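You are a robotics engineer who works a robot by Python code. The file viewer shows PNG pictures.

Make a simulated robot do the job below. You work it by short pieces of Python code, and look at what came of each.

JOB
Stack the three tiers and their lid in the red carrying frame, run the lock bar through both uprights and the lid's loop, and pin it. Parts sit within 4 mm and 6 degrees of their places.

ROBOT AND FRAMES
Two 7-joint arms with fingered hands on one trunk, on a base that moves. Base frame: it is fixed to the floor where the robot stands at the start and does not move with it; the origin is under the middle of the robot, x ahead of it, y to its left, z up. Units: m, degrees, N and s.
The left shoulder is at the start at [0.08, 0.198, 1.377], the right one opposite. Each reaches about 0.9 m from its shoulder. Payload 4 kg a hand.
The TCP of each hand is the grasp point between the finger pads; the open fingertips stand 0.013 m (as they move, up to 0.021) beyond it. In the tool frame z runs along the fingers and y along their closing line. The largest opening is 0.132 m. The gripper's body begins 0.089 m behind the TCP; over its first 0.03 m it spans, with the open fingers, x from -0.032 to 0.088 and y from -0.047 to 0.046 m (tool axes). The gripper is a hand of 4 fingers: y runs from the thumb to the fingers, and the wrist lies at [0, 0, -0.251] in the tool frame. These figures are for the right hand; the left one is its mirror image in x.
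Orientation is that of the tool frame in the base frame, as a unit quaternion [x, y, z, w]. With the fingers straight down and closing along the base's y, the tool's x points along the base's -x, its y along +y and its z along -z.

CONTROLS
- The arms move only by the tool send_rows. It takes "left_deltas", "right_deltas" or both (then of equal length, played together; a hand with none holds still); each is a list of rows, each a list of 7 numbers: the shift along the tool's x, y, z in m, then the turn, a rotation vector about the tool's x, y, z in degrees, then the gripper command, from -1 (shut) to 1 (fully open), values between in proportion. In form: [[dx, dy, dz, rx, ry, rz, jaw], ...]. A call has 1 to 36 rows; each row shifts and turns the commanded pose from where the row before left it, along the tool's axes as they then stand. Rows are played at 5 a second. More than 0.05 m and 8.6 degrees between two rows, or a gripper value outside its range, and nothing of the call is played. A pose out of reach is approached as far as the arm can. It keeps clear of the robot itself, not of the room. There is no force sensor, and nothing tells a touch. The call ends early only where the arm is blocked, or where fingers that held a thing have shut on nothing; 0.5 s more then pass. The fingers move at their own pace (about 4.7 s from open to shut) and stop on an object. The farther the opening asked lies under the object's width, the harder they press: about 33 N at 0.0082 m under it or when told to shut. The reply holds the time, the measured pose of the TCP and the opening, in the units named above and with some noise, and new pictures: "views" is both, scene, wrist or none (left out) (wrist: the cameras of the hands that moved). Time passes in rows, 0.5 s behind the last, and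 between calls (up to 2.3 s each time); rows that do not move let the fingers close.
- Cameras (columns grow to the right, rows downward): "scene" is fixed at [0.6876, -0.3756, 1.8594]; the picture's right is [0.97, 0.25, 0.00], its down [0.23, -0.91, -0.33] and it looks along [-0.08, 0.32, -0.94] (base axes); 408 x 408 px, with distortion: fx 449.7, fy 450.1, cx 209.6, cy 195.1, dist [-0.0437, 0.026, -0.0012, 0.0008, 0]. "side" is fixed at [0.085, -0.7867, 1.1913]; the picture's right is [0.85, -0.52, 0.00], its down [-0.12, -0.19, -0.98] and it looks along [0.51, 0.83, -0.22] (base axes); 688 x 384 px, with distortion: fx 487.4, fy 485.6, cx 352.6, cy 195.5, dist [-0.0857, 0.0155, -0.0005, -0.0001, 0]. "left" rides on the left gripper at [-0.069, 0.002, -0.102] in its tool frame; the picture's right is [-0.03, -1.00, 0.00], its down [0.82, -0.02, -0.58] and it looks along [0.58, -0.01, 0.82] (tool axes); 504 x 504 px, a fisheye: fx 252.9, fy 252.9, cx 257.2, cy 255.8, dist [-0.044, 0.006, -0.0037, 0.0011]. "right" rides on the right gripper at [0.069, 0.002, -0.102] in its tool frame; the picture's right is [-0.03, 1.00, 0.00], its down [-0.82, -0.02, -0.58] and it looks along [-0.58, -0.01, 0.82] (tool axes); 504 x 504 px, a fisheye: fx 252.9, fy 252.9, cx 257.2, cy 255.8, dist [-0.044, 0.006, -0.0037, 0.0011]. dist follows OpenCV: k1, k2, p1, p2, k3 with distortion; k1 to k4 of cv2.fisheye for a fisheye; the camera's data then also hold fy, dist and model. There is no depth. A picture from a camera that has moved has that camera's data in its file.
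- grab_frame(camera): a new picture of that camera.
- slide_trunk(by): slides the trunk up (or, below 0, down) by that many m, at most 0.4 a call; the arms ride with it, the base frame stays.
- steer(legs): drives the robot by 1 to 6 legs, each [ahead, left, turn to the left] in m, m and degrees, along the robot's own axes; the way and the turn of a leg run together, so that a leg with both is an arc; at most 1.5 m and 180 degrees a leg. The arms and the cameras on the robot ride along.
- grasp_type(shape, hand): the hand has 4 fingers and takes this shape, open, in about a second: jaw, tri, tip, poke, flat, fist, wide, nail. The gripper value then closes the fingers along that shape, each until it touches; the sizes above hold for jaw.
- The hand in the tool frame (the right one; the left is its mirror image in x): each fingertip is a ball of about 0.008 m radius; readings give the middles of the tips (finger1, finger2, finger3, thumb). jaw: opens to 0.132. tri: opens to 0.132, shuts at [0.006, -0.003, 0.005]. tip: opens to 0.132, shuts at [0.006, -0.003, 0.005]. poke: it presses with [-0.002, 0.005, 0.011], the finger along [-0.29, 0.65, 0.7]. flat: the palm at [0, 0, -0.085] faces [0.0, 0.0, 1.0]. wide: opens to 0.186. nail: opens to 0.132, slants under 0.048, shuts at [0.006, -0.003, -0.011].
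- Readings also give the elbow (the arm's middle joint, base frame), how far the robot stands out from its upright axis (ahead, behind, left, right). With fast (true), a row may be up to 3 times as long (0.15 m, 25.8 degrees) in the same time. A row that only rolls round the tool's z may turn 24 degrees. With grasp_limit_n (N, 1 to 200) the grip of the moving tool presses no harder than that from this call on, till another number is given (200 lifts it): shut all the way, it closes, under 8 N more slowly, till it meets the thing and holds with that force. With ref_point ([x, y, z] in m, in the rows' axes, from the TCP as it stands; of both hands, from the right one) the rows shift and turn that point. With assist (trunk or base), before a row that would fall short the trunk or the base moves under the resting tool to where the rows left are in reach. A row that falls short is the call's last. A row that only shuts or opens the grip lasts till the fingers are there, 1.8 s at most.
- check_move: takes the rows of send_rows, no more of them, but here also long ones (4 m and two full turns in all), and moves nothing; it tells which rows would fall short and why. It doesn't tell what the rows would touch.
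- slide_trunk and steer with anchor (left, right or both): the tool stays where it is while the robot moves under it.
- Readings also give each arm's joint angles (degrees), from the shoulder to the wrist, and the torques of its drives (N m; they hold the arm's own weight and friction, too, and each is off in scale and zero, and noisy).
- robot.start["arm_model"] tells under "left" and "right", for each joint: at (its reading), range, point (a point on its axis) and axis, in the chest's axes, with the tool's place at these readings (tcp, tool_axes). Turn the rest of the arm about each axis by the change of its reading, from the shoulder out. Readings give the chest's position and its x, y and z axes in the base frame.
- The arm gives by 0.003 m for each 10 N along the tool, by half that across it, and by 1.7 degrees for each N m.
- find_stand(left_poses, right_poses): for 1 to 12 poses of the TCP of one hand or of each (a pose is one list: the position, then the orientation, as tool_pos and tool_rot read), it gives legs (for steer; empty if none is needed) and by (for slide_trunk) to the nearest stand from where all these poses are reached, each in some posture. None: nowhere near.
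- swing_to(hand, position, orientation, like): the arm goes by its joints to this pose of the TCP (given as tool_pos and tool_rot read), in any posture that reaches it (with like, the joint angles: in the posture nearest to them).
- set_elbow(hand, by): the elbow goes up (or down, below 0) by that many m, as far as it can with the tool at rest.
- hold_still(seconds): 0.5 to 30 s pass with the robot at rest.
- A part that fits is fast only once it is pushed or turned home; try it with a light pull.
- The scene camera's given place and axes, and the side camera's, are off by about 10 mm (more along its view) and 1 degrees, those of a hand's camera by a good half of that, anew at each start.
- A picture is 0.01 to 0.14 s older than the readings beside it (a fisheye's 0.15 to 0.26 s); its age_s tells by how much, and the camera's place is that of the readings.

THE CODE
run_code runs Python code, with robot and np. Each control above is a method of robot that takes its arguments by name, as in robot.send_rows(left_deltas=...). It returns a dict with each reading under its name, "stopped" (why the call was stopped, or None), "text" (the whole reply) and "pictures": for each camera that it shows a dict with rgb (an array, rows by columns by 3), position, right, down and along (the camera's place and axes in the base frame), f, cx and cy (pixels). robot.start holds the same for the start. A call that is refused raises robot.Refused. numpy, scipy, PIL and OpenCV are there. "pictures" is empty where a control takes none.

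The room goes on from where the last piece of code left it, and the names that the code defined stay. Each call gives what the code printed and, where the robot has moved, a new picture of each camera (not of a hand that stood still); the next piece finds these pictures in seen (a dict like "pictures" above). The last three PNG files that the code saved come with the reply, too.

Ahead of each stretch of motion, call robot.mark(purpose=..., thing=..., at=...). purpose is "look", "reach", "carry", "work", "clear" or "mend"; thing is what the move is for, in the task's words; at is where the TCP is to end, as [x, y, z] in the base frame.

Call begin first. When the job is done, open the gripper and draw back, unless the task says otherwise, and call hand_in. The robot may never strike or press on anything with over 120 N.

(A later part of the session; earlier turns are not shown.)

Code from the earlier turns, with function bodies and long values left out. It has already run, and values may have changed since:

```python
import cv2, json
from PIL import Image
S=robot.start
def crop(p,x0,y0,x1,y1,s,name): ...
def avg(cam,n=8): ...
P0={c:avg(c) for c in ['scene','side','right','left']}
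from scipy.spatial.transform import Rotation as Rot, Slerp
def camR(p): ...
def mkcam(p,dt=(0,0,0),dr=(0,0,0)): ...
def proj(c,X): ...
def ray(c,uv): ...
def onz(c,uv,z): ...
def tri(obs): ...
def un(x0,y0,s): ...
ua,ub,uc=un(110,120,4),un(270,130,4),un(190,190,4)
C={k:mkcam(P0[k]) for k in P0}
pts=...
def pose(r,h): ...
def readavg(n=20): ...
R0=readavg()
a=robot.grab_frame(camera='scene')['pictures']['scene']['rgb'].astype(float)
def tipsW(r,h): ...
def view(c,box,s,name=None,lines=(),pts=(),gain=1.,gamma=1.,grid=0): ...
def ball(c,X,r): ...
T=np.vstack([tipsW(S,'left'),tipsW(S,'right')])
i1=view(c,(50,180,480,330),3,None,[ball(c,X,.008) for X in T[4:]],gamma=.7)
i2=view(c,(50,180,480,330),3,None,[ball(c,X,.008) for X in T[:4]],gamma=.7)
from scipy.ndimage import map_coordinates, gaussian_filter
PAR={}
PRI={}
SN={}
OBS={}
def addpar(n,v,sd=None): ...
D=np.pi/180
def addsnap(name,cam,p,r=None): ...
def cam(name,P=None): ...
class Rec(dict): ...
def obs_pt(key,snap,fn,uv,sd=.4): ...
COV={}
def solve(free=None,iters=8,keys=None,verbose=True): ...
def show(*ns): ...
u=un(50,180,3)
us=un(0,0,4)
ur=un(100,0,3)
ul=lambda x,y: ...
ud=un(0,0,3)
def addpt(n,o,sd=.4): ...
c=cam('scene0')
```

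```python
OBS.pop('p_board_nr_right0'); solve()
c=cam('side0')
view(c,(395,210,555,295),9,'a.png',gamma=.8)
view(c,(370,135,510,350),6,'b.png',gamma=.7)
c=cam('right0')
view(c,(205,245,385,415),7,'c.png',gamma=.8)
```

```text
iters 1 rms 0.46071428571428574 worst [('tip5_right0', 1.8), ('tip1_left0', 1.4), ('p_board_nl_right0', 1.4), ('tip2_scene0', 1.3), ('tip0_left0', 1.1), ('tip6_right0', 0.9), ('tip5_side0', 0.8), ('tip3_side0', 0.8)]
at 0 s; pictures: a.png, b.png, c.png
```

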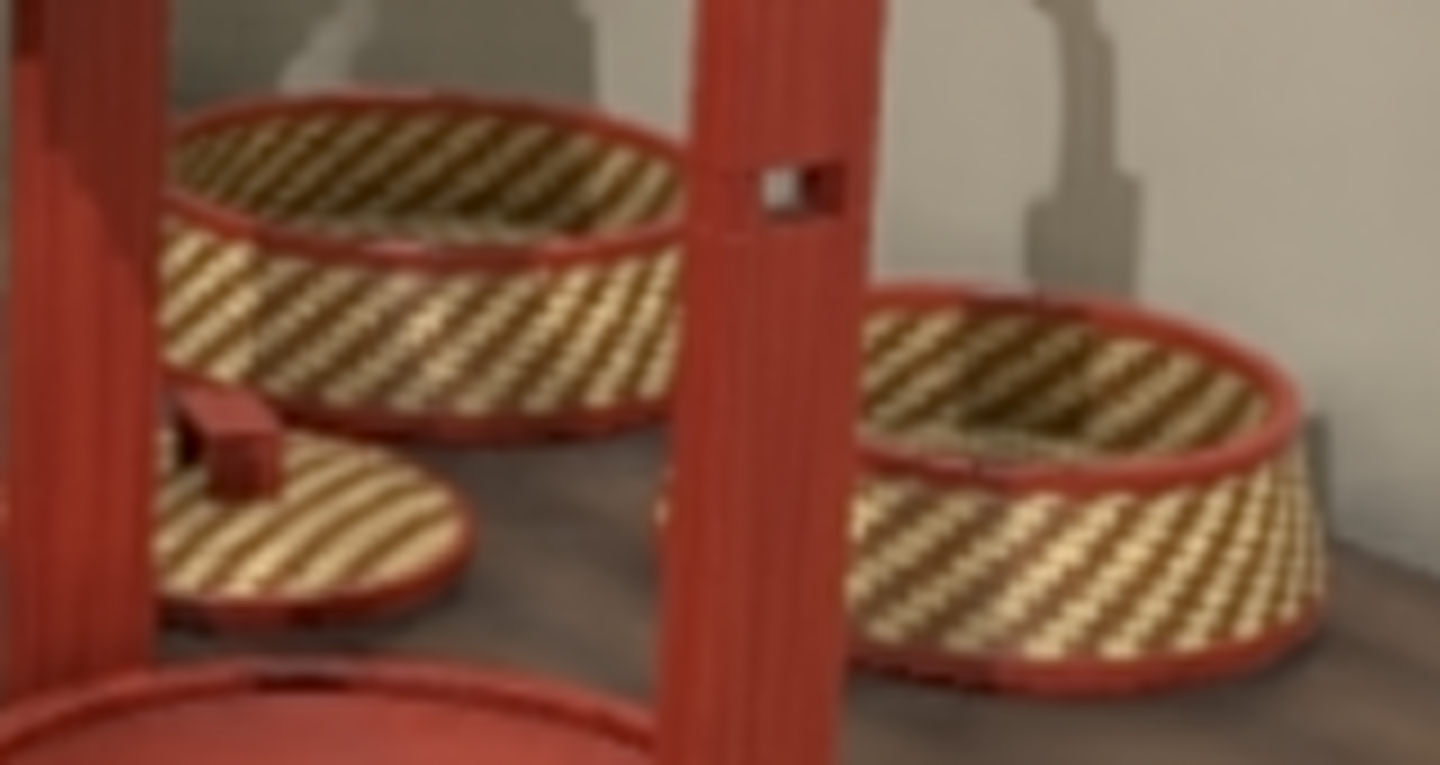

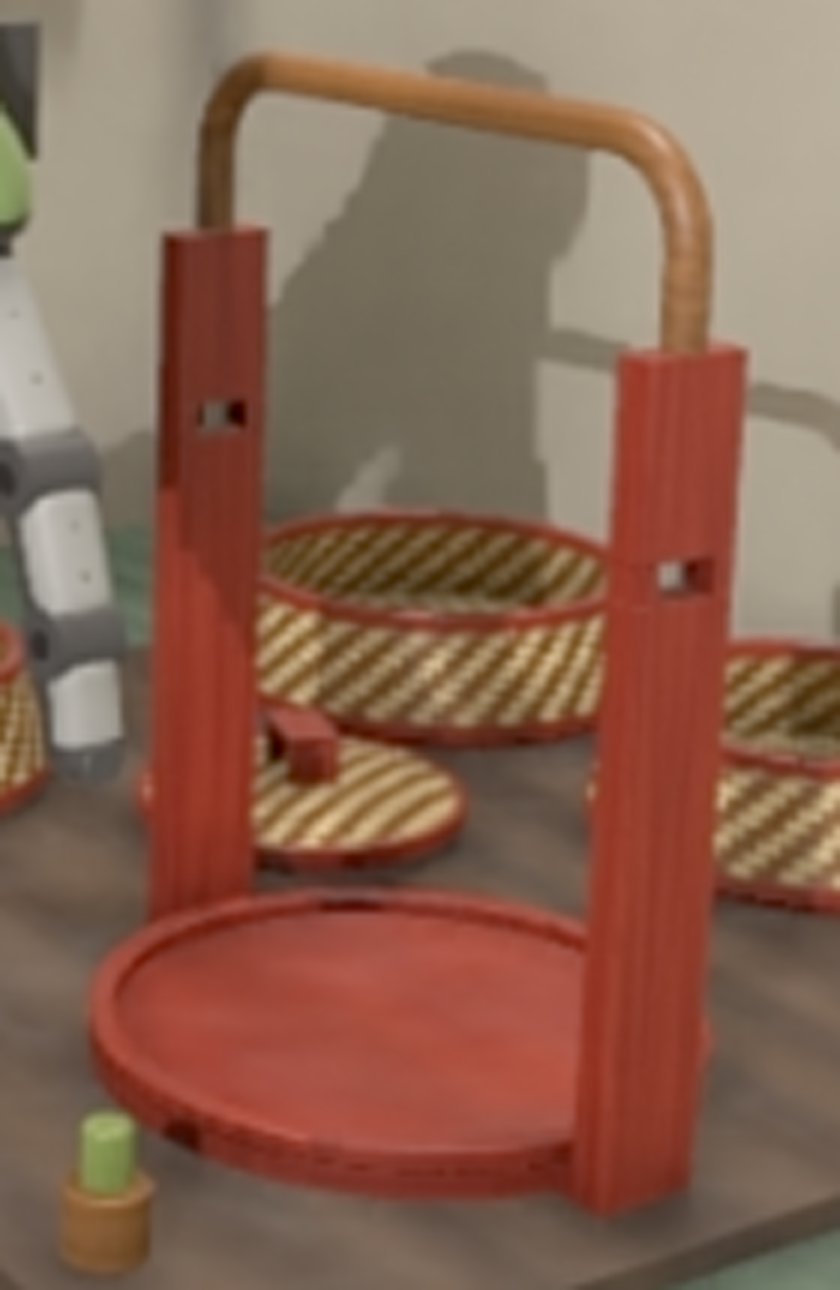

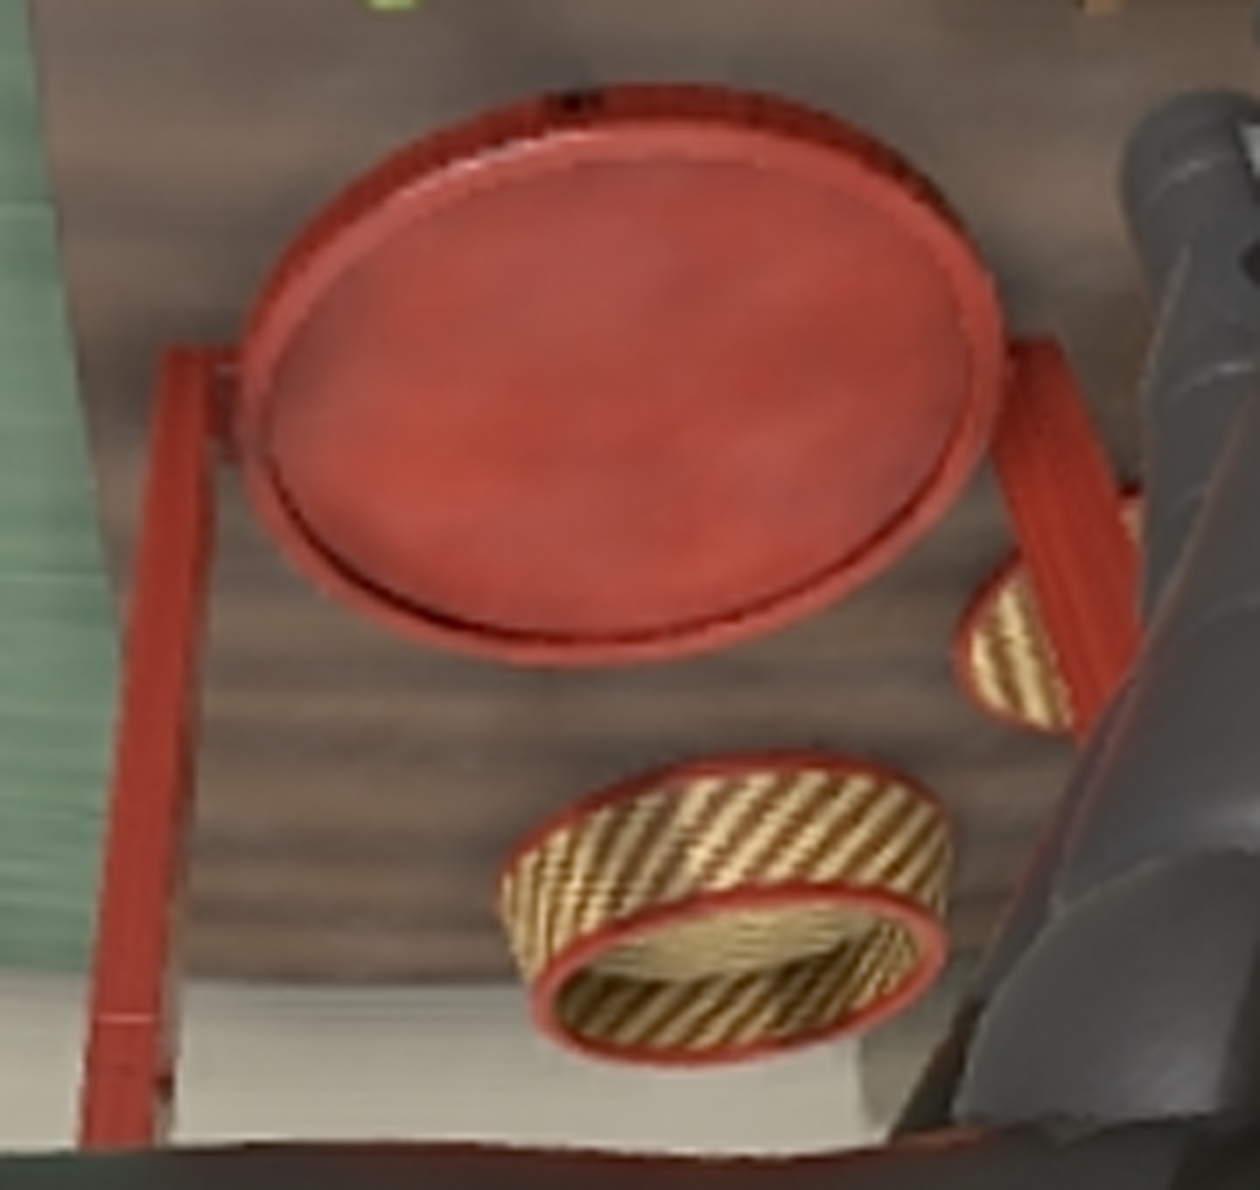

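```python
CH={'red':(1,-1.7,.7),'gray':(.33,.34,.33),'green':(-.8,1.2,-.4),'rg':(1,-1,0),'yel':(.5,.5,-.6),'G':(0,1,0)}
_ch={}
def chan(snap,ch):
    if (snap,ch) not in _ch: _ch[snap,ch]=np.asarray(SN[snap]['p']['rgb'],float)@np.array(CH[ch])
    return _ch[snap,ch]
DET={}
def obs_curve(key,snap,fn,mode='ridge',ch='red',rng=3,w=1.3,thr=25,sd=.35,mask=None,neff=25):
    c=cam(snap);X=fn(PAR,c);q=proj(c,X);t=np.gradient(q,axis=0);t/=np.linalg.norm(t,axis=1)[:,None]+1e-12;n=np.stack([t[:,1],-t[:,0]],1)
    I=chan(snap,ch);s=np.arange(-rng,rng+.01,.1)
    def smp(o):
        v=0
        for a in(-.7,0,.7):
            p=q[:,None]+n[:,None]*(s+o)[None,:,None]+a*t[:,None]
            v=v+map_coordinates(I,[p[...,1],p[...,0]],order=1,mode='nearest')
        return v/3
    if mode=='ridge':
        m=(smp(-w*.6)+smp(0)+smp(w*.6))/3;l=smp(-w-1.3);r=smp(w+1.3);sc=m-(l+r)/2;ok=m-np.maximum(l,r)
    else:
        g=(smp(.5)+smp(1.)-smp(-.5)-smp(-1.))/2
        sc={'edge':np.abs(g),'up':g,'down':-g}[mode];ok=sc
    sc=gaussian_filter(sc,(0,3),mode='nearest');j=sc.argmax(1);i=np.arange(len(q))
    good=(ok[i,j]>thr)&(j>0)&(j<len(s)-1)&(q[:,0]>2)&(q[:,1]>2)&(q[:,0]<I.shape[1]-3)&(q[:,1]<I.shape[0]-3)
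    if mask is not None: good&=mask(X,q,c)
    uv=(q+n*s[j][:,None])[good];n=n[good]
    if good.sum()<4: OBS.pop(key,None);DET.pop(key,None);return 0
    sd2=sd*max(1,np.sqrt(good.sum()/neff))
    def f(P):
        cc=cam(snap,P);return np.sum((proj(cc,fn(P,cc)[good])-uv)*n,1)/sd2
    OBS[key]=f;DET[key]=(snap,uv);return int(good.sum())
def viewd(snap,box,s,name=None,lines=(),det=True,**k):
    im=view(cam(snap),box,s,None,lines,**k)
    if det:
        for key,(sn,uv) in DET.items():
            if sn==snap and key in OBS:
                for q in (uv-box[:2]+.5)*s-.5: cv2.circle(im,(int(round(q[0])),int(round(q[1]))),2,(0,0,255),-1)
    if name: Image.fromarray(im).save(name)
    return im
TH=np.linspace(0,2*np.pi,73)
def circ(c,r,R=None,th=TH):
    L=np.stack([r*np.cos(th),r*np.sin(th),0*th],1)
    return np.array(c)+(L if R is None else L@R.T)
def seg(a,b,n=20,m=0.): 
    t=np.linspace(m,1-m,n)[:,None]; return np.array(a)*(1-t)+np.array(b)*t
def Rz(a): return np.array([[np.cos(a),-np.sin(a),0],[np.sin(a),np.cos(a),0],[0,0,1]])
ini={'upR':dict(scene=ua(268,719),side=ub(855,254)),'upL':dict(scene=ua(396,335),side=ub(544,173)),'tray':dict(scene=ua(346,606),side=ub(667,698)),
'S':dict(scene=ua(443,167),side=ub(312,457)),'L':dict(scene=ua(824,301),side=ub(690,399)),'M':dict(scene=ua(756,610),side=ub(945,492)),'loop':dict(scene=ua(563,385),side=ub(600,500)),'lid':dict(scene=ua(560,398),side=ub(602,552))}
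ini={n:tri([(cam(k+'0'),uv) for k,uv in o.items()])[0] for n,o in ini.items()};print(ini)
for n,r in dict(S=.0527,M=.0615,L=.072,lid=.053,tray=.08).items(): addpar(n+'0',ini[n]);addpar('r'+n,r)
for it in range(3):
    for sn in ['scene0','side0','right0']:
        for n in 'SML':
            if sn=='right0' and n=='L': continue
            k=obs_curve(f'rim{n}_{sn}',sn,lambda P,c,n=n:circ(P[n+'0'],P['r'+n][0]),rng=3-it*.7,thr=20)
    solve()
show('S0','M0','L0','rS','rM','rL','cam_scene','cam_side','cam_right')
Ls=[circ(PAR[n+'0'],PAR['r'+n][0]) for n in ['S','M','L','lid','tray']]
viewd('scene0',(110,120,370,370),5,'a.png',Ls);viewd('side0',(270,200,570,384),5,'b.png',Ls);viewd('right0',(190,190,490,420),4,'c.png',Ls);
```

```text
{'upR': array([ 0.5995, -0.292 ,  1.0359]), 'upL': array([ 0.6086, -0.0974,  1.0349]), 'tray': array([ 0.6042, -0.1974,  0.8233]), 'S': array([0.5921, 0.075 , 0.8562]), 'L': array([0.8355, 0.0487, 0.8566]), 'M': array([ 0.832 , -0.146 ,  0.8578]), 'loop': array([ 0.6955, -0.0401,  0.8474]), 'lid': array([ 0.6967, -0.0403,  0.8191])}
iters 3 rms 0.4828125 worst [('p_board_nl_right0', 1.8), ('tip5_right0', 1.5), ('tip0_left0', 1.3), ('p_board_nl_scene0', 1.3), ('p_board_fr_scene0', 1.3), ('tip6_right0', 1.2), ('tip1_left0', 1.2), ('tip2_scene0', 1.1)]
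iters 1 rms 0.478125 worst [('p_board_nl_right0', 1.9), ('tip5_right0', 1.5), ('tip0_left0', 1.3), ('p_board_fr_scene0', 1.3), ('tip6_right0', 1.2), ('tip1_left0', 1.2), ('p_board_nl_scene0', 1.2), ('tip2_scene0', 1.1)]
iters 1 rms 0.4765625 worst [('p_board_nl_right0', 1.9), ('tip5_right0', 1.5), ('p_board_fr_scene0', 1.3), ('tip6_right0', 1.2), ('tip0_left0', 1.2), ('tip1_left0', 1.2), ('p_board_nl_scene0', 1.2), ('tip2_scene0', 1.1)]
S0 [0.5915 0.0739 0.8594] +- [0.0011 0.001  0.0009]
M0 [ 0.8304 -0.1468  0.8604] +- [0.0016 0.001  0.0011]
L0 [0.8345 0.0476 0.8595] +- [0.0018 0.0013 0.0012]
rS [0.0529] +- [0.0002]
rM [0.0628] +- [0.0002]
rL [0.0729] +- [0.0003]
cam_scene [-0.0013 -0.0087 -0.0113  0.0091 -0.005  -0.0084] +- [0.0031 0.0022 0.004  0.0023 0.0033 0.0021]
cam_side [-0.0111  0.0035  0.0092  0.0031  0.0028  0.0002] +- [0.0015 0.0013 0.0033 0.0021 0.0022 0.0017]
cam_right [ 0.0004 -0.003  -0.0089 -0.0034 -0.0108  0.0079] +- [0.0008 0.0007 0.0009 0.0033 0.0037 0.0025]
at 0 s; pictures: a.png, b.png, c.png
```

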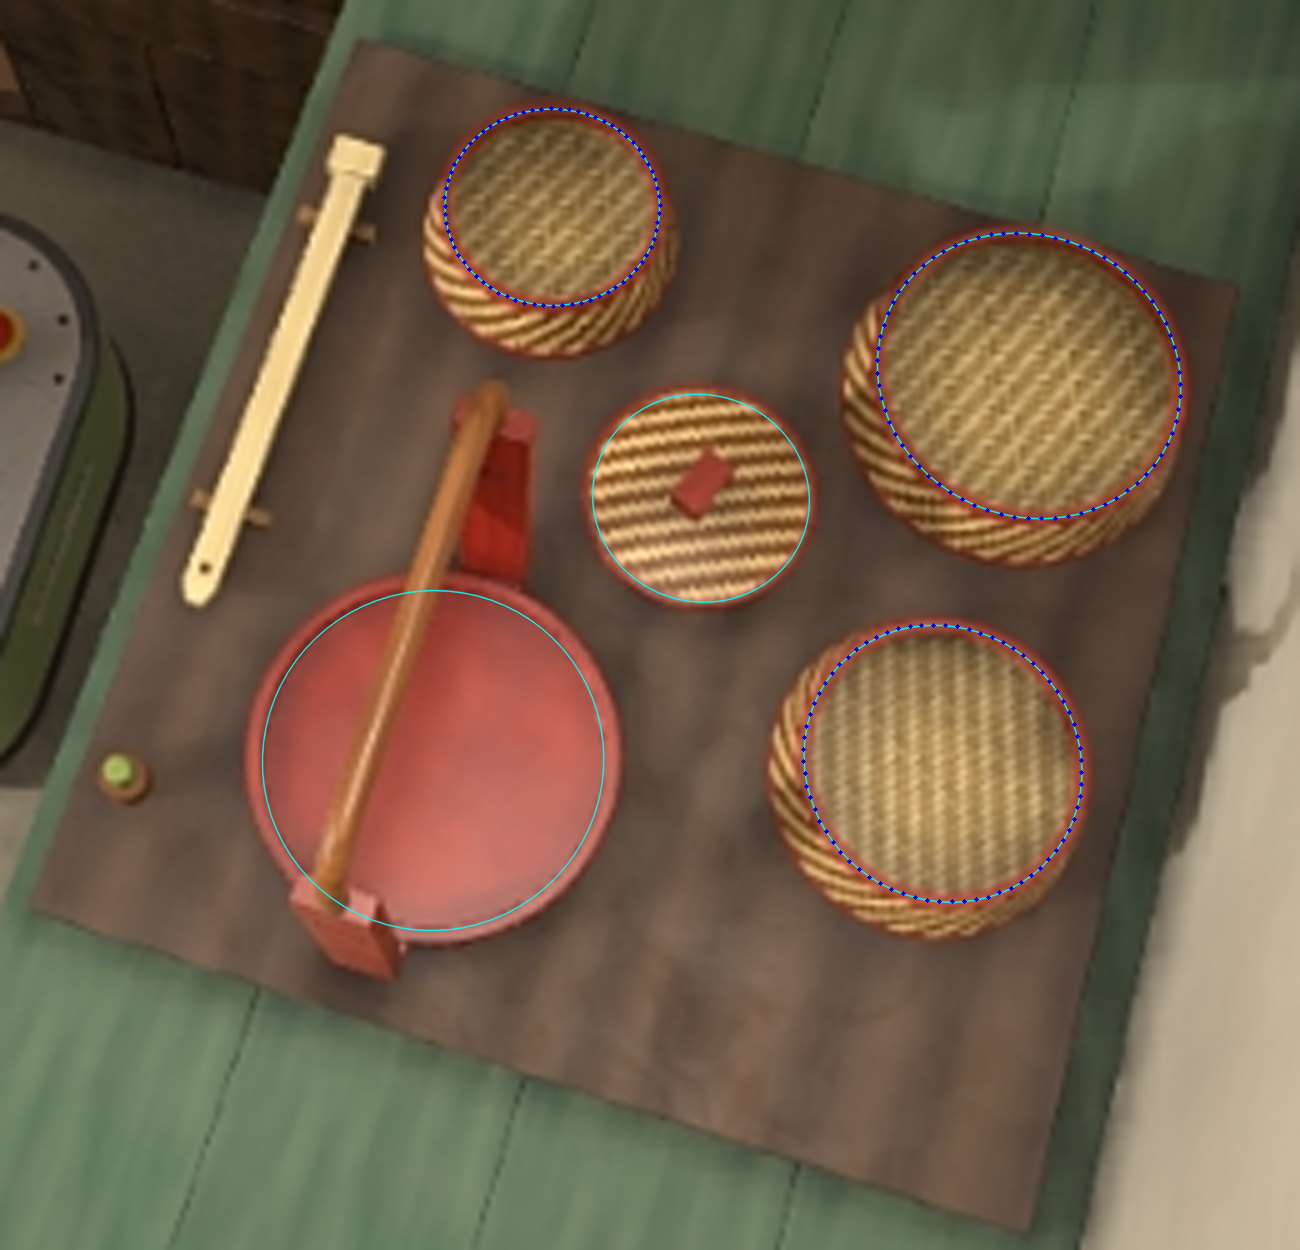

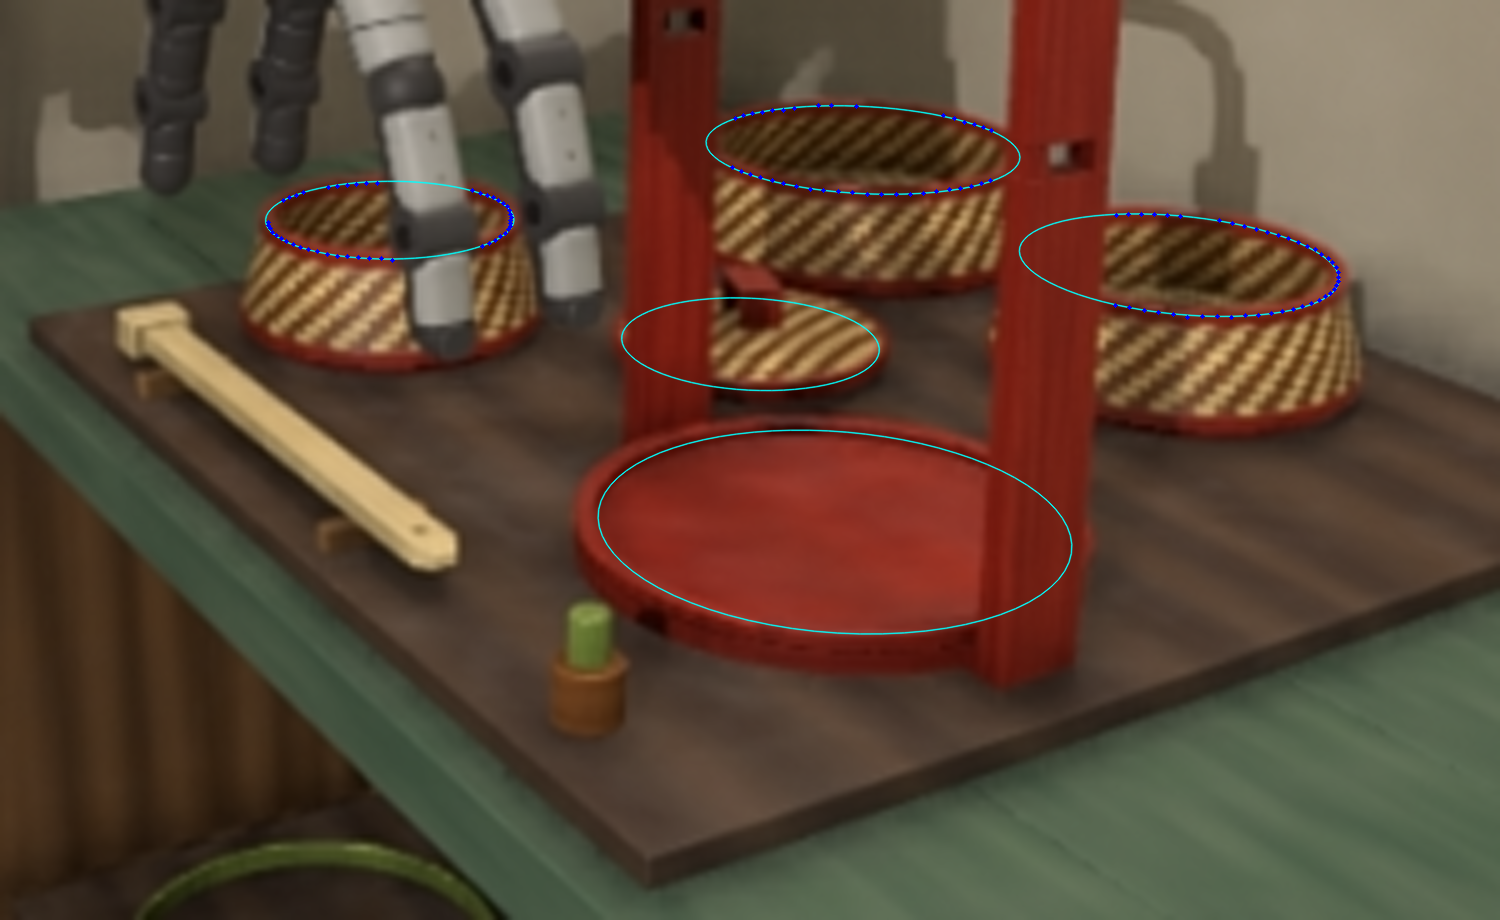

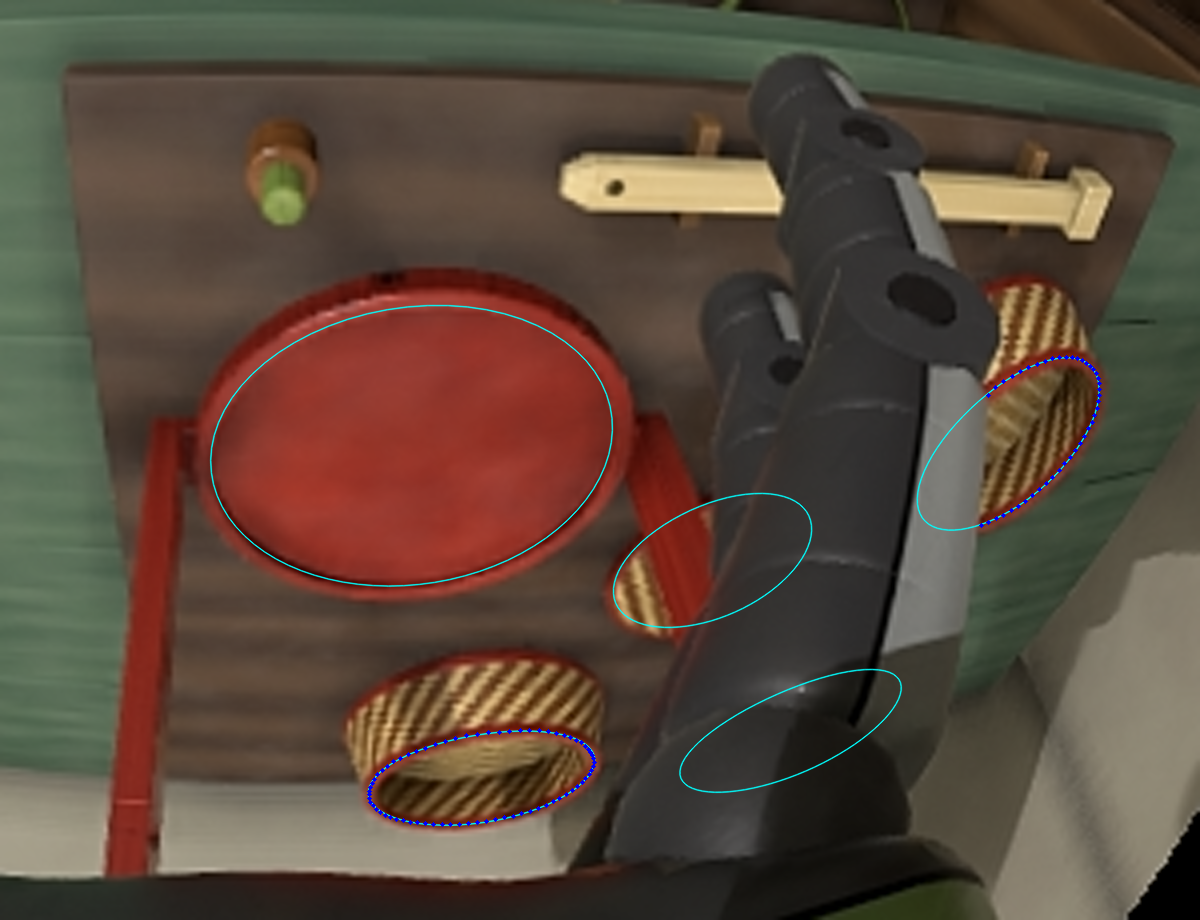

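```python
addpar('F0',[.604,-.197,-2.7*D]); addpar('zb',.808)
addpar('Fd',[.0975,.012,.036,1.037]) # half span, thick, width, top z
addpar('slot',[.980,.019,.012]); addpar('hz',1.089); addpar('trayd',[.0845,.823,.003])
def FW(P,L,f='F0'):
    F=P[f]; return np.array(L)@Rz(F[2]).T+[F[0],F[1],0]
def upc(P,side,sx,sy,z,f='F0'):
    a,t,w,zt=P['Fd']; return FW(P,[sx*w/2,side*a+sy*t/2,zt if z is None else z],f)
def torus_sil(c,C0,R,r,sgn,Rm=None,th=TH):
    X=circ(C0,R,Rm,th);t=circ([0,0,0],1,Rm,th+np.pi/2);v=X-c['t'];n=np.cross(v,t);n/=np.linalg.norm(n,axis=1)[:,None]
    return X+sgn*r*n
def slotc(P,side,sy,f='F0'):
    a,t,w,zt=P['Fd'];z,sw,sh=P['slot'];y=side*a+sy*t/2
    return FW(P,[[-sw/2,y,z-sh/2],[sw/2,y,z-sh/2],[sw/2,y,z+sh/2],[-sw/2,y,z+sh/2],[-sw/2,y,z-sh/2]],f)
def poly(V,n=8): return np.vstack([seg(V[i],V[i+1],n) for i in range(len(V)-1)])
def frame_lines(f='F0'):
    P=PAR;L=[]
    for s in(-1,1):
        for sx in(-1,1):
            for sy in(-1,1): L.append(seg(upc(P,s,sx,sy,P['zb'][0],f),upc(P,s,sx,sy,None,f)))
        L.append(poly([upc(P,s,a,b,None,f) for a,b in[(-1,-1),(1,-1),(1,1),(-1,1),(-1,-1)]]))
        L.append(poly([upc(P,s,a,b,P['zb'][0],f) for a,b in[(-1,-1),(1,-1),(1,1),(-1,1),(-1,-1)]]))
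        L+= [slotc(P,s,-1,f),slotc(P,s,1,f)]
    L.append(FW(P,seg([0,-.08,P['hz'][0]],[0,.08,P['hz'][0]]),f))
    L.append(circ(FW(P,[0,0,P['trayd'][1]],f),P['trayd'][0]))
    return L
def up_edge(sn,s,sx,sy,z0,z1,f='F0',**k):
    return obs_curve(f'up{s}{sx}{sy}_{sn}',sn,lambda P,c:seg(upc(P,s,sx,sy,z0,f),upc(P,s,sx,sy,z1,f),30),mode='edge',neff=6,**k)
u6=un(370,135,6)
obs_pt('upRtop1','side0',lambda P:upc(P,-1,1,-1,None),u6(747,351),.4)
obs_pt('upRtop2','side0',lambda P:upc(P,-1,-1,1,None),u6(618,351),.4)
obs_pt('upLtop1','side0',lambda P:upc(P,1,1,-1,None),u6(269,229),.4)
obs_pt('upLtop2','side0',lambda P:upc(P,1,-1,1,None),u6(163,232),.4)
obs_pt('upRbot','side0',lambda P:upc(P,-1,-1,-1,P['zb'][0]),u6(598,1218),.5)
u5=un(270,200,5)
obs_pt('p_board_nr_side0','side0',lambda P:P['p_board_nr'],u5(650,859),.5)
OBS['bz']=lambda P:np.array([(P['p_board_'+n][2]-P['zb'][0])/.0005 for n in('nr','nl','fr')])
OBS['tz']=lambda P:np.array([P['S0'][2]-P['M0'][2],P['L0'][2]-P['M0'][2]])/.0003
obs_pt('slotR','side0',lambda P:slotc(P,-1,-1)[:4].mean(0),u6(685,576),.3)
obs_pt('slotL','side0',lambda P:slotc(P,1,-1)[:4].mean(0),u6(222,414),.3)
addpar('low',[.0095,.047]);addpar('rb',.003)
for it in range(3):
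    k=dict(rng=3-it*.6,thr=15)
    for s in(-1,1):
        up_edge('side0',s,-1,1,.84,1.03,**k);up_edge('side0',s,1,-1,.84,1.03,**k)
    up_edge('right0',-1,-1,-1,.815,.99,**k);up_edge('right0',-1,1,1,.825,.98,**k)
    up_edge('right0',1,-1,1,.815,.87,**k);up_edge('right0',1,1,-1,.825,.9,**k)
    up_edge('scene0',1,1,1,.825,1.02,**k);up_edge('scene0',-1,1,1,.9,1.02,**k);up_edge('scene0',-1,-1,-1,.83,1.02,**k)
    obs_curve('tray_scene0','scene0',lambda P,c:torus_sil(c,FW(P,[0,0,P['trayd'][1]]),P['trayd'][0],P['rb'][0],1,th=np.linspace(20*D,200*D,50)),mode='edge',**k)
    obs_curve('tray_side0','side0',lambda P,c:torus_sil(c,FW(P,[0,0,P['trayd'][1]]),P['trayd'][0],P['rb'][0],1,th=np.linspace(-40*D,145*D,50)),mode='edge',**k)
    obs_curve('tray_right0','right0',lambda P,c:torus_sil(c,FW(P,[0,0,P['trayd'][1]]),P['trayd'][0],P['rb'][0],1,th=np.linspace(-75*D,115*D,50)),mode='edge',**k)
    for sn,az in [('side0',228),('right0',189),('scene0',-65)]:
        obs_curve('trayb_'+sn,sn,lambda P,c,az=az:circ(FW(P,[0,0,P['zb'][0]]),P['trayd'][0]+P['trayd'][2],th=np.linspace((az-65)*D,(az+65)*D,40)),mode='edge',neff=10,**k)
    for n,sn in[('S','side0'),('M','side0'),('L','side0'),('M','right0'),('S','right0')]:
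        v=cam(sn)['t']-PAR[n+'0'];az=np.arctan2(v[1],v[0])
        obs_curve(f'low{n}_{sn}',sn,lambda P,c,n=n,az=az:torus_sil(c,P[n+'0']-[0,0,P['low'][1]],P['r'+n][0]+P['low'][0],.002,1,th=np.linspace(az-80*D,az+80*D,40)),mode='down',neff=10,**k)
    for sn in['scene0','side0','right0']:
        obs_curve('lid_'+sn,sn,lambda P,c:torus_sil(c,P['lid0'],P['rlid'][0],.002,1),mode='down',rng=2,thr=15)
    OBS['rbp']=lambda P:(P['rb']-.003)/.0001
    solve()
show('F0','Fd','zb','slot','trayd','low','lid0','rlid','S0','M0','L0','rS','rM','rL','cam_scene','cam_side','cam_right','p_pin_top','p_bar_hole')
Ls=[circ(PAR[n+'0'],PAR['r'+n][0]) for n in ['lid']]+frame_lines()
viewd('scene0',(110,120,370,370),5,'a.png',Ls);viewd('side0',(290,130,560,360),5,'b.png',Ls);viewd('right0',(190,190,490,420),4,'c.png',Ls);
```

```text
iters 5 rms 0.6369565217391304 worst [('trayb_side0', 3.6), ('p_board_nl_right0', 1.9), ('tip0_left0', 1.8), ('p_board_nl_scene0', 1.7), ('tip6_right0', 1.6), ('tip1_side0', 1.5), ('tip2_scene0', 1.5), ('tip5_right0', 1.5)]
iters 4 rms 0.6129032258064515 worst [('tip0_left0', 1.9), ('p_board_nl_right0', 1.8), ('p_board_nl_scene0', 1.7), ('tip5_right0', 1.6), ('tip6_right0', 1.6), ('tip1_side0', 1.5), ('tip2_scene0', 1.5), ('p_board_fr_scene0', 1.4)]
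iters 2 rms 0.603225806451613 worst [('tip0_left0', 1.9), ('p_board_nl_scene0', 1.7), ('p_board_nl_right0', 1.7), ('tip5_right0', 1.6), ('tip6_right0', 1.6), ('tip1_side0', 1.5), ('tip2_scene0', 1.5), ('lid_right0', 1.5)]
F0 [ 0.6031 -0.1968 -0.0484] +- [0.0008 0.0006 0.0026]
Fd [0.098  0.0095 0.0325 1.036 ] +- [0.0003 0.0003 0.0004 0.0006]
zb [0.8117] +- [0.0008]
slot [0.9809 0.0192 0.012 ] +- [ 0.0006 31.6228 31.6228]
trayd [0.0849 0.8246 0.0019] +- [0.0003 0.0008 0.0003]
low [0.0095 0.047 ] +- None
lid0 [ 0.6954 -0.0424  0.8251] +- [0.0012 0.0008 0.0009]
rlid [0.0489] +- [0.0002]
S0 [0.5911 0.0734 0.8599] +- [0.001  0.0009 0.0008]
M0 [ 0.8299 -0.1474  0.8599] +- [0.0015 0.001  0.0008]
L0 [0.834  0.0467 0.8598] +- [0.0016 0.0011 0.0009]
rS [0.0528] +- [0.0002]
rM [0.0628] +- [0.0002]
rL [0.0729] +- [0.0003]
cam_scene [ 0.0005 -0.0058 -0.0134  0.0115 -0.0074 -0.0068] +- [0.002  0.0018 0.0038 0.0019 0.0022 0.0019]
cam_side [-0.0104  0.005   0.0073  0.005   0.0024  0.003 ] +- [0.0013 0.001  0.0031 0.0016 0.0021 0.0009]
cam_right [ 0.001  -0.0026 -0.0083 -0.0006 -0.013   0.0091] +- [0.0007 0.0006 0.0009 0.0027 0.0031 0.0024]
p_pin_top [ 0.4674 -0.2446  0.8479] +- [0.0007 0.0006 0.0009]
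p_bar_hole [ 0.474  -0.1394  0.83  ] +- [0.0008 0.0007 0.0011]
at 0 s; pictures: a.png, b.png, c.png
```

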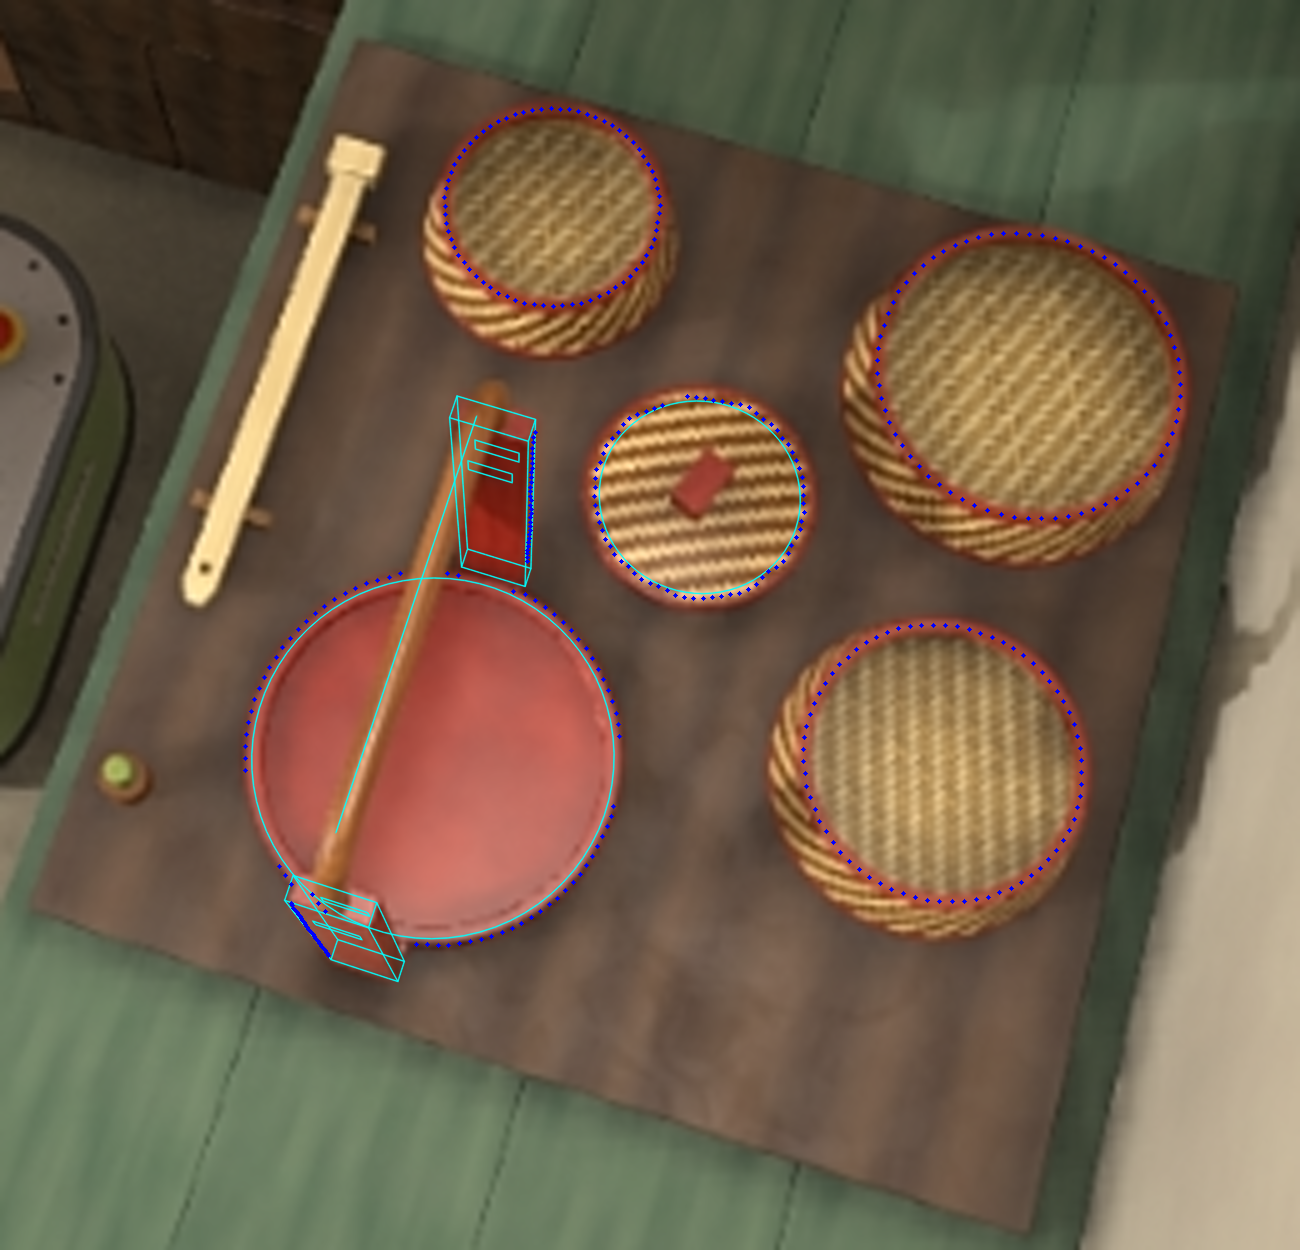

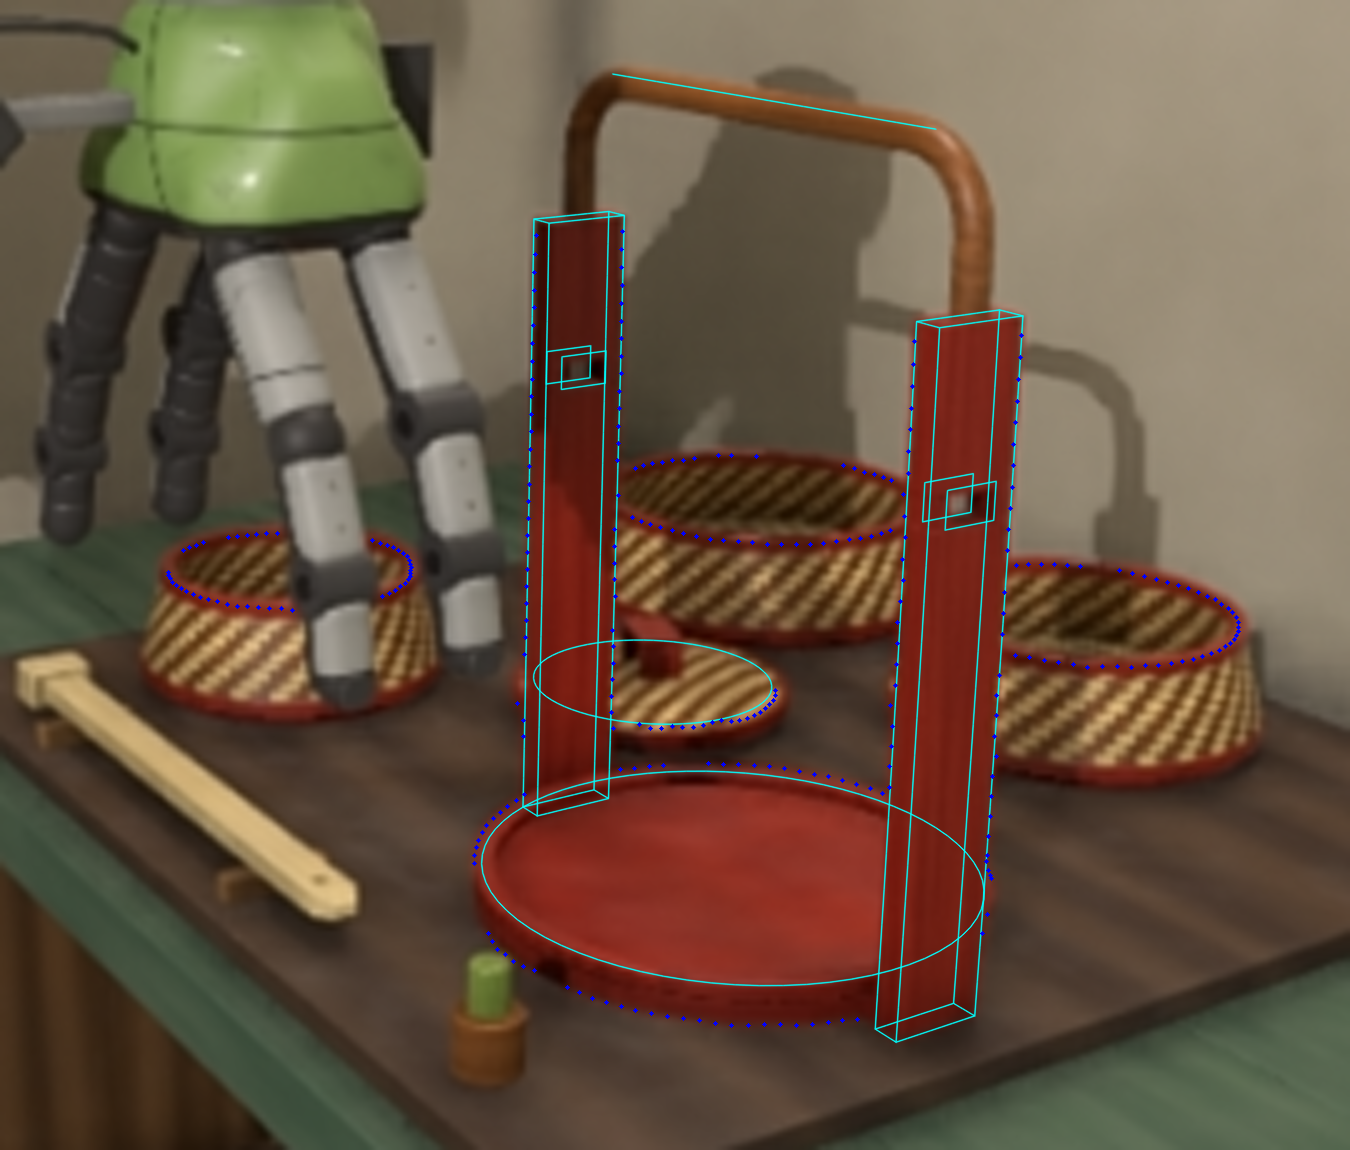

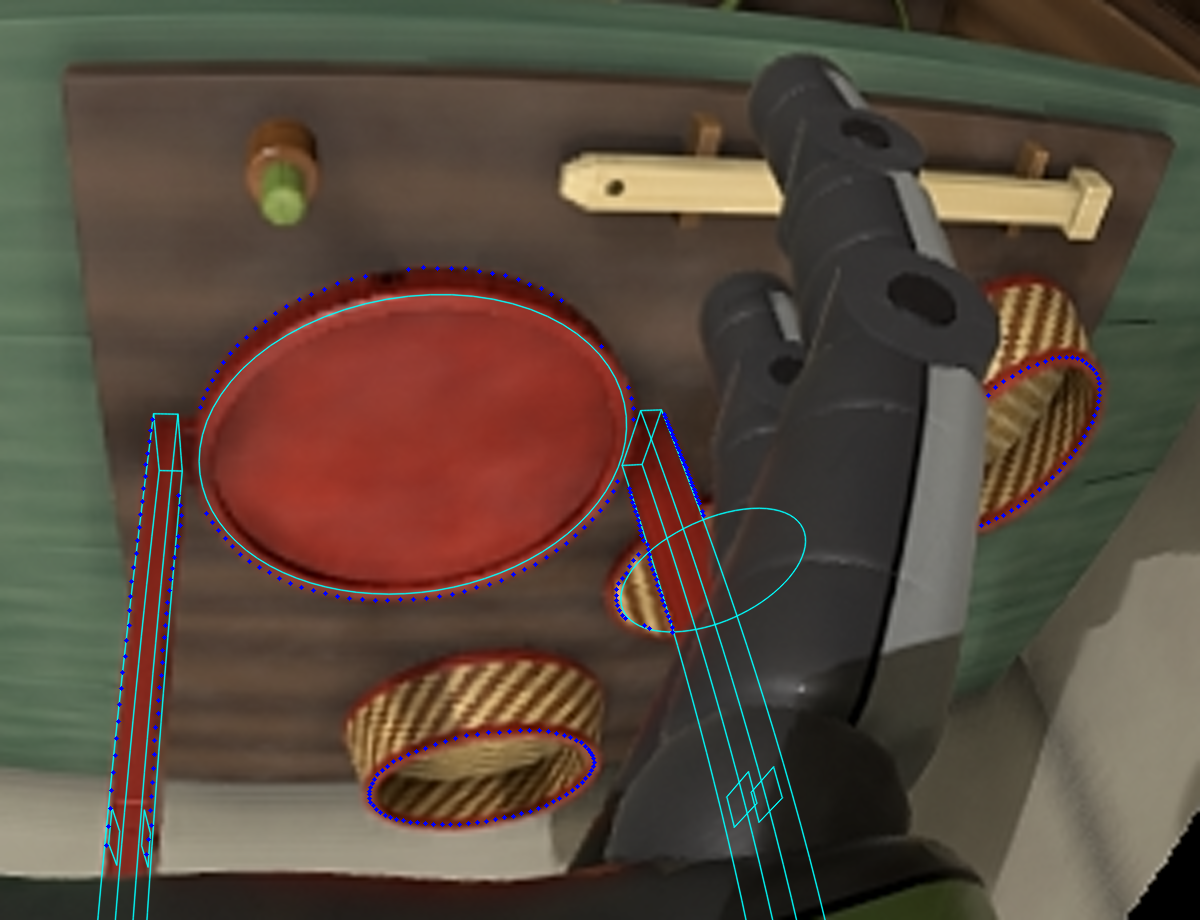

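```python
PAR['hz'][0]=1.086; PAR['lid0'][2]=.821; PAR['rlid'][0]=.054
addpar('bar0',[.474,-.1394,-2.7*D,.830]); addpar('bard',[.016,.008,.215,.018,.024,.014,.018]) # w,h, hole->head, head len, head w, head h, hole->tip
def bar_lines(f,P=None):
    P=PAR if P is None else P
    w,h,l,hl,hw,hh,tl=P['bard'];L=[]
    for sx in(-1,1):
        for sz in(-1,1): L.append(seg([sx*w/2,-tl+.008,sz*h/2],[sx*w/2,l,sz*h/2]));L.append(seg([sx*hw/2,l,sz*hh/2],[sx*hw/2,l+hl,sz*hh/2]))
    for y,a,b in[(l,hw,hh),(l+hl,hw,hh),(-tl,w*.45,h*.5)]: L.append(poly([[sx*a/2,y,sz*b/2] for sx,sz in[(-1,-1),(1,-1),(1,1),(-1,1),(-1,-1)]]))
    L.append(circ([0,0,h/2],.0035))
    return [f(P,x) for x in L]
def B0(P,L): b=P['bar0']; return np.array(L)@Rz(b[2]).T+[b[0],b[1],b[3]-P['bard'][1]/2]
OBS['bh']=lambda P:(B0(P,[0,0,P['bard'][1]/2])-P['p_bar_hole'])/.0002
PRI['bard']=(PAR['bard'].copy(),np.full(7,.005))
for it in range(3):
    k=dict(rng=3.5-it*.8,thr=15)
    for n,sn in[('S','side0'),('M','side0'),('L','side0'),('M','right0'),('S','right0')]:
        v=cam(sn)['t']-PAR[n+'0'];az=np.arctan2(v[1],v[0])
        obs_curve(f'low{n}_{sn}',sn,lambda P,c,n=n,az=az:torus_sil(c,P[n+'0']-[0,0,P['low'][1]],P['r'+n][0]+P['low'][0],.003,1,th=np.linspace(az-85*D,az+85*D,40)),mode='up',neff=10,**k)
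    for sn in['scene0','side0','right0']:
        obs_curve('lid_'+sn,sn,lambda P,c:torus_sil(c,P['lid0'],P['rlid'][0],.003,1),mode='up',rng=2,thr=15)
    for sn,e in[('scene0',[(-1,1),(1,-1)]),('side0',[(-1,-1),(1,1)]),('right0',[(-1,-1),(1,1)]),('left0',[(-1,-1)])]:
        for sx,sz in e: obs_curve(f'bar{sx}{sz}_{sn}',sn,lambda P,c,sx=sx,sz=sz:B0(P,seg([sx*P['bard'][0]/2,0,sz*P['bard'][1]/2],[sx*P['bard'][0]/2,.205,sz*P['bard'][1]/2],40)),mode='edge',ch='G',neff=6,rng=k['rng'],thr=30,sd=.7 if sn=='left0' else .35)
    solve()
show('F0','zb','low','lid0','rlid','bar0','bard','cam_left')
print('loop top',tri([(cam('scene0'),ua(563,386)),(cam('side0'),un(395,210,9)(226,411))]))
u5=un(110,120,5)
print([onz(cam('scene0'),u5(*q),.847) for q in[(671,497),(708,448),(735,468),(698,520)]])
Ls=[circ(PAR[n+'0'],PAR['r'+n][0]) for n in ['lid']]+bar_lines(B0)
viewd('left0',(200,0,480,110),5,'a.png',Ls);viewd('side0',(280,220,560,360),6,'b.png',Ls);viewd('right0',(240,200,490,300),6,'c.png',Ls);
```

```text
iters 3 rms 0.6084905660377359 worst [('lowL_side0', 3.2), ('p_board_nl_right0', 2.6), ('tip0_left0', 1.8), ('tip6_right0', 1.7), ('p_board_nl_scene0', 1.6), ('lid_right0', 1.6), ('tip1_side0', 1.5), ('tip2_scene0', 1.5)]
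iters 2 rms 0.6018867924528303 worst [('p_board_nl_right0', 2.6), ('lid_right0', 1.9), ('lowL_side0', 1.9), ('tip0_left0', 1.8), ('tip6_right0', 1.7), ('tip2_scene0', 1.6), ('p_board_nl_scene0', 1.6), ('tip1_side0', 1.5)]
iters 1 rms 0.5783018867924528 worst [('p_board_nl_right0', 2.6), ('tip0_left0', 1.8), ('tip6_right0', 1.7), ('tip2_scene0', 1.6), ('p_board_nl_scene0', 1.6), ('lid_right0', 1.6), ('tip1_side0', 1.5), ('p_board_fr_side0', 1.5)]
F0 [ 0.6028 -0.1965 -0.0476] +- [0.0008 0.0006 0.0026]
zb [0.8118] +- [0.0008]
low [0.0089 0.0417] +- [0.0004 0.0003]
lid0 [ 0.6951 -0.0407  0.8209] +- [0.0011 0.0008 0.0009]
rlid [0.0553] +- [0.0002]
bar0 [ 0.4738 -0.1397 -0.046   0.8307] +- [0.0006 0.0007 0.0025 0.0009]
bard [0.0152 0.0088 0.215  0.018  0.024  0.014  0.018 ] +- [0.0005 0.0008 0.005  0.005  0.005  0.005  0.005 ]
cam_left [-0.0008 -0.0007  0.0131 -0.0058 -0.0027  0.0134] +- [0.0008 0.0007 0.0008 0.0034 0.004  0.0031]
loop top (array([ 0.6948, -0.0417,  0.847 ]), [array([-0.2, -0.4]), array([0.5, 0.1])])
[array([ 0.682 , -0.0533,  0.847 ]), array([ 0.6935, -0.025 ,  0.847 ]), array([ 0.7082, -0.0315,  0.847 ]), array([ 0.697 , -0.0612,  0.847 ])]
at 0 s; pictures: a.png, b.png, c.png
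```

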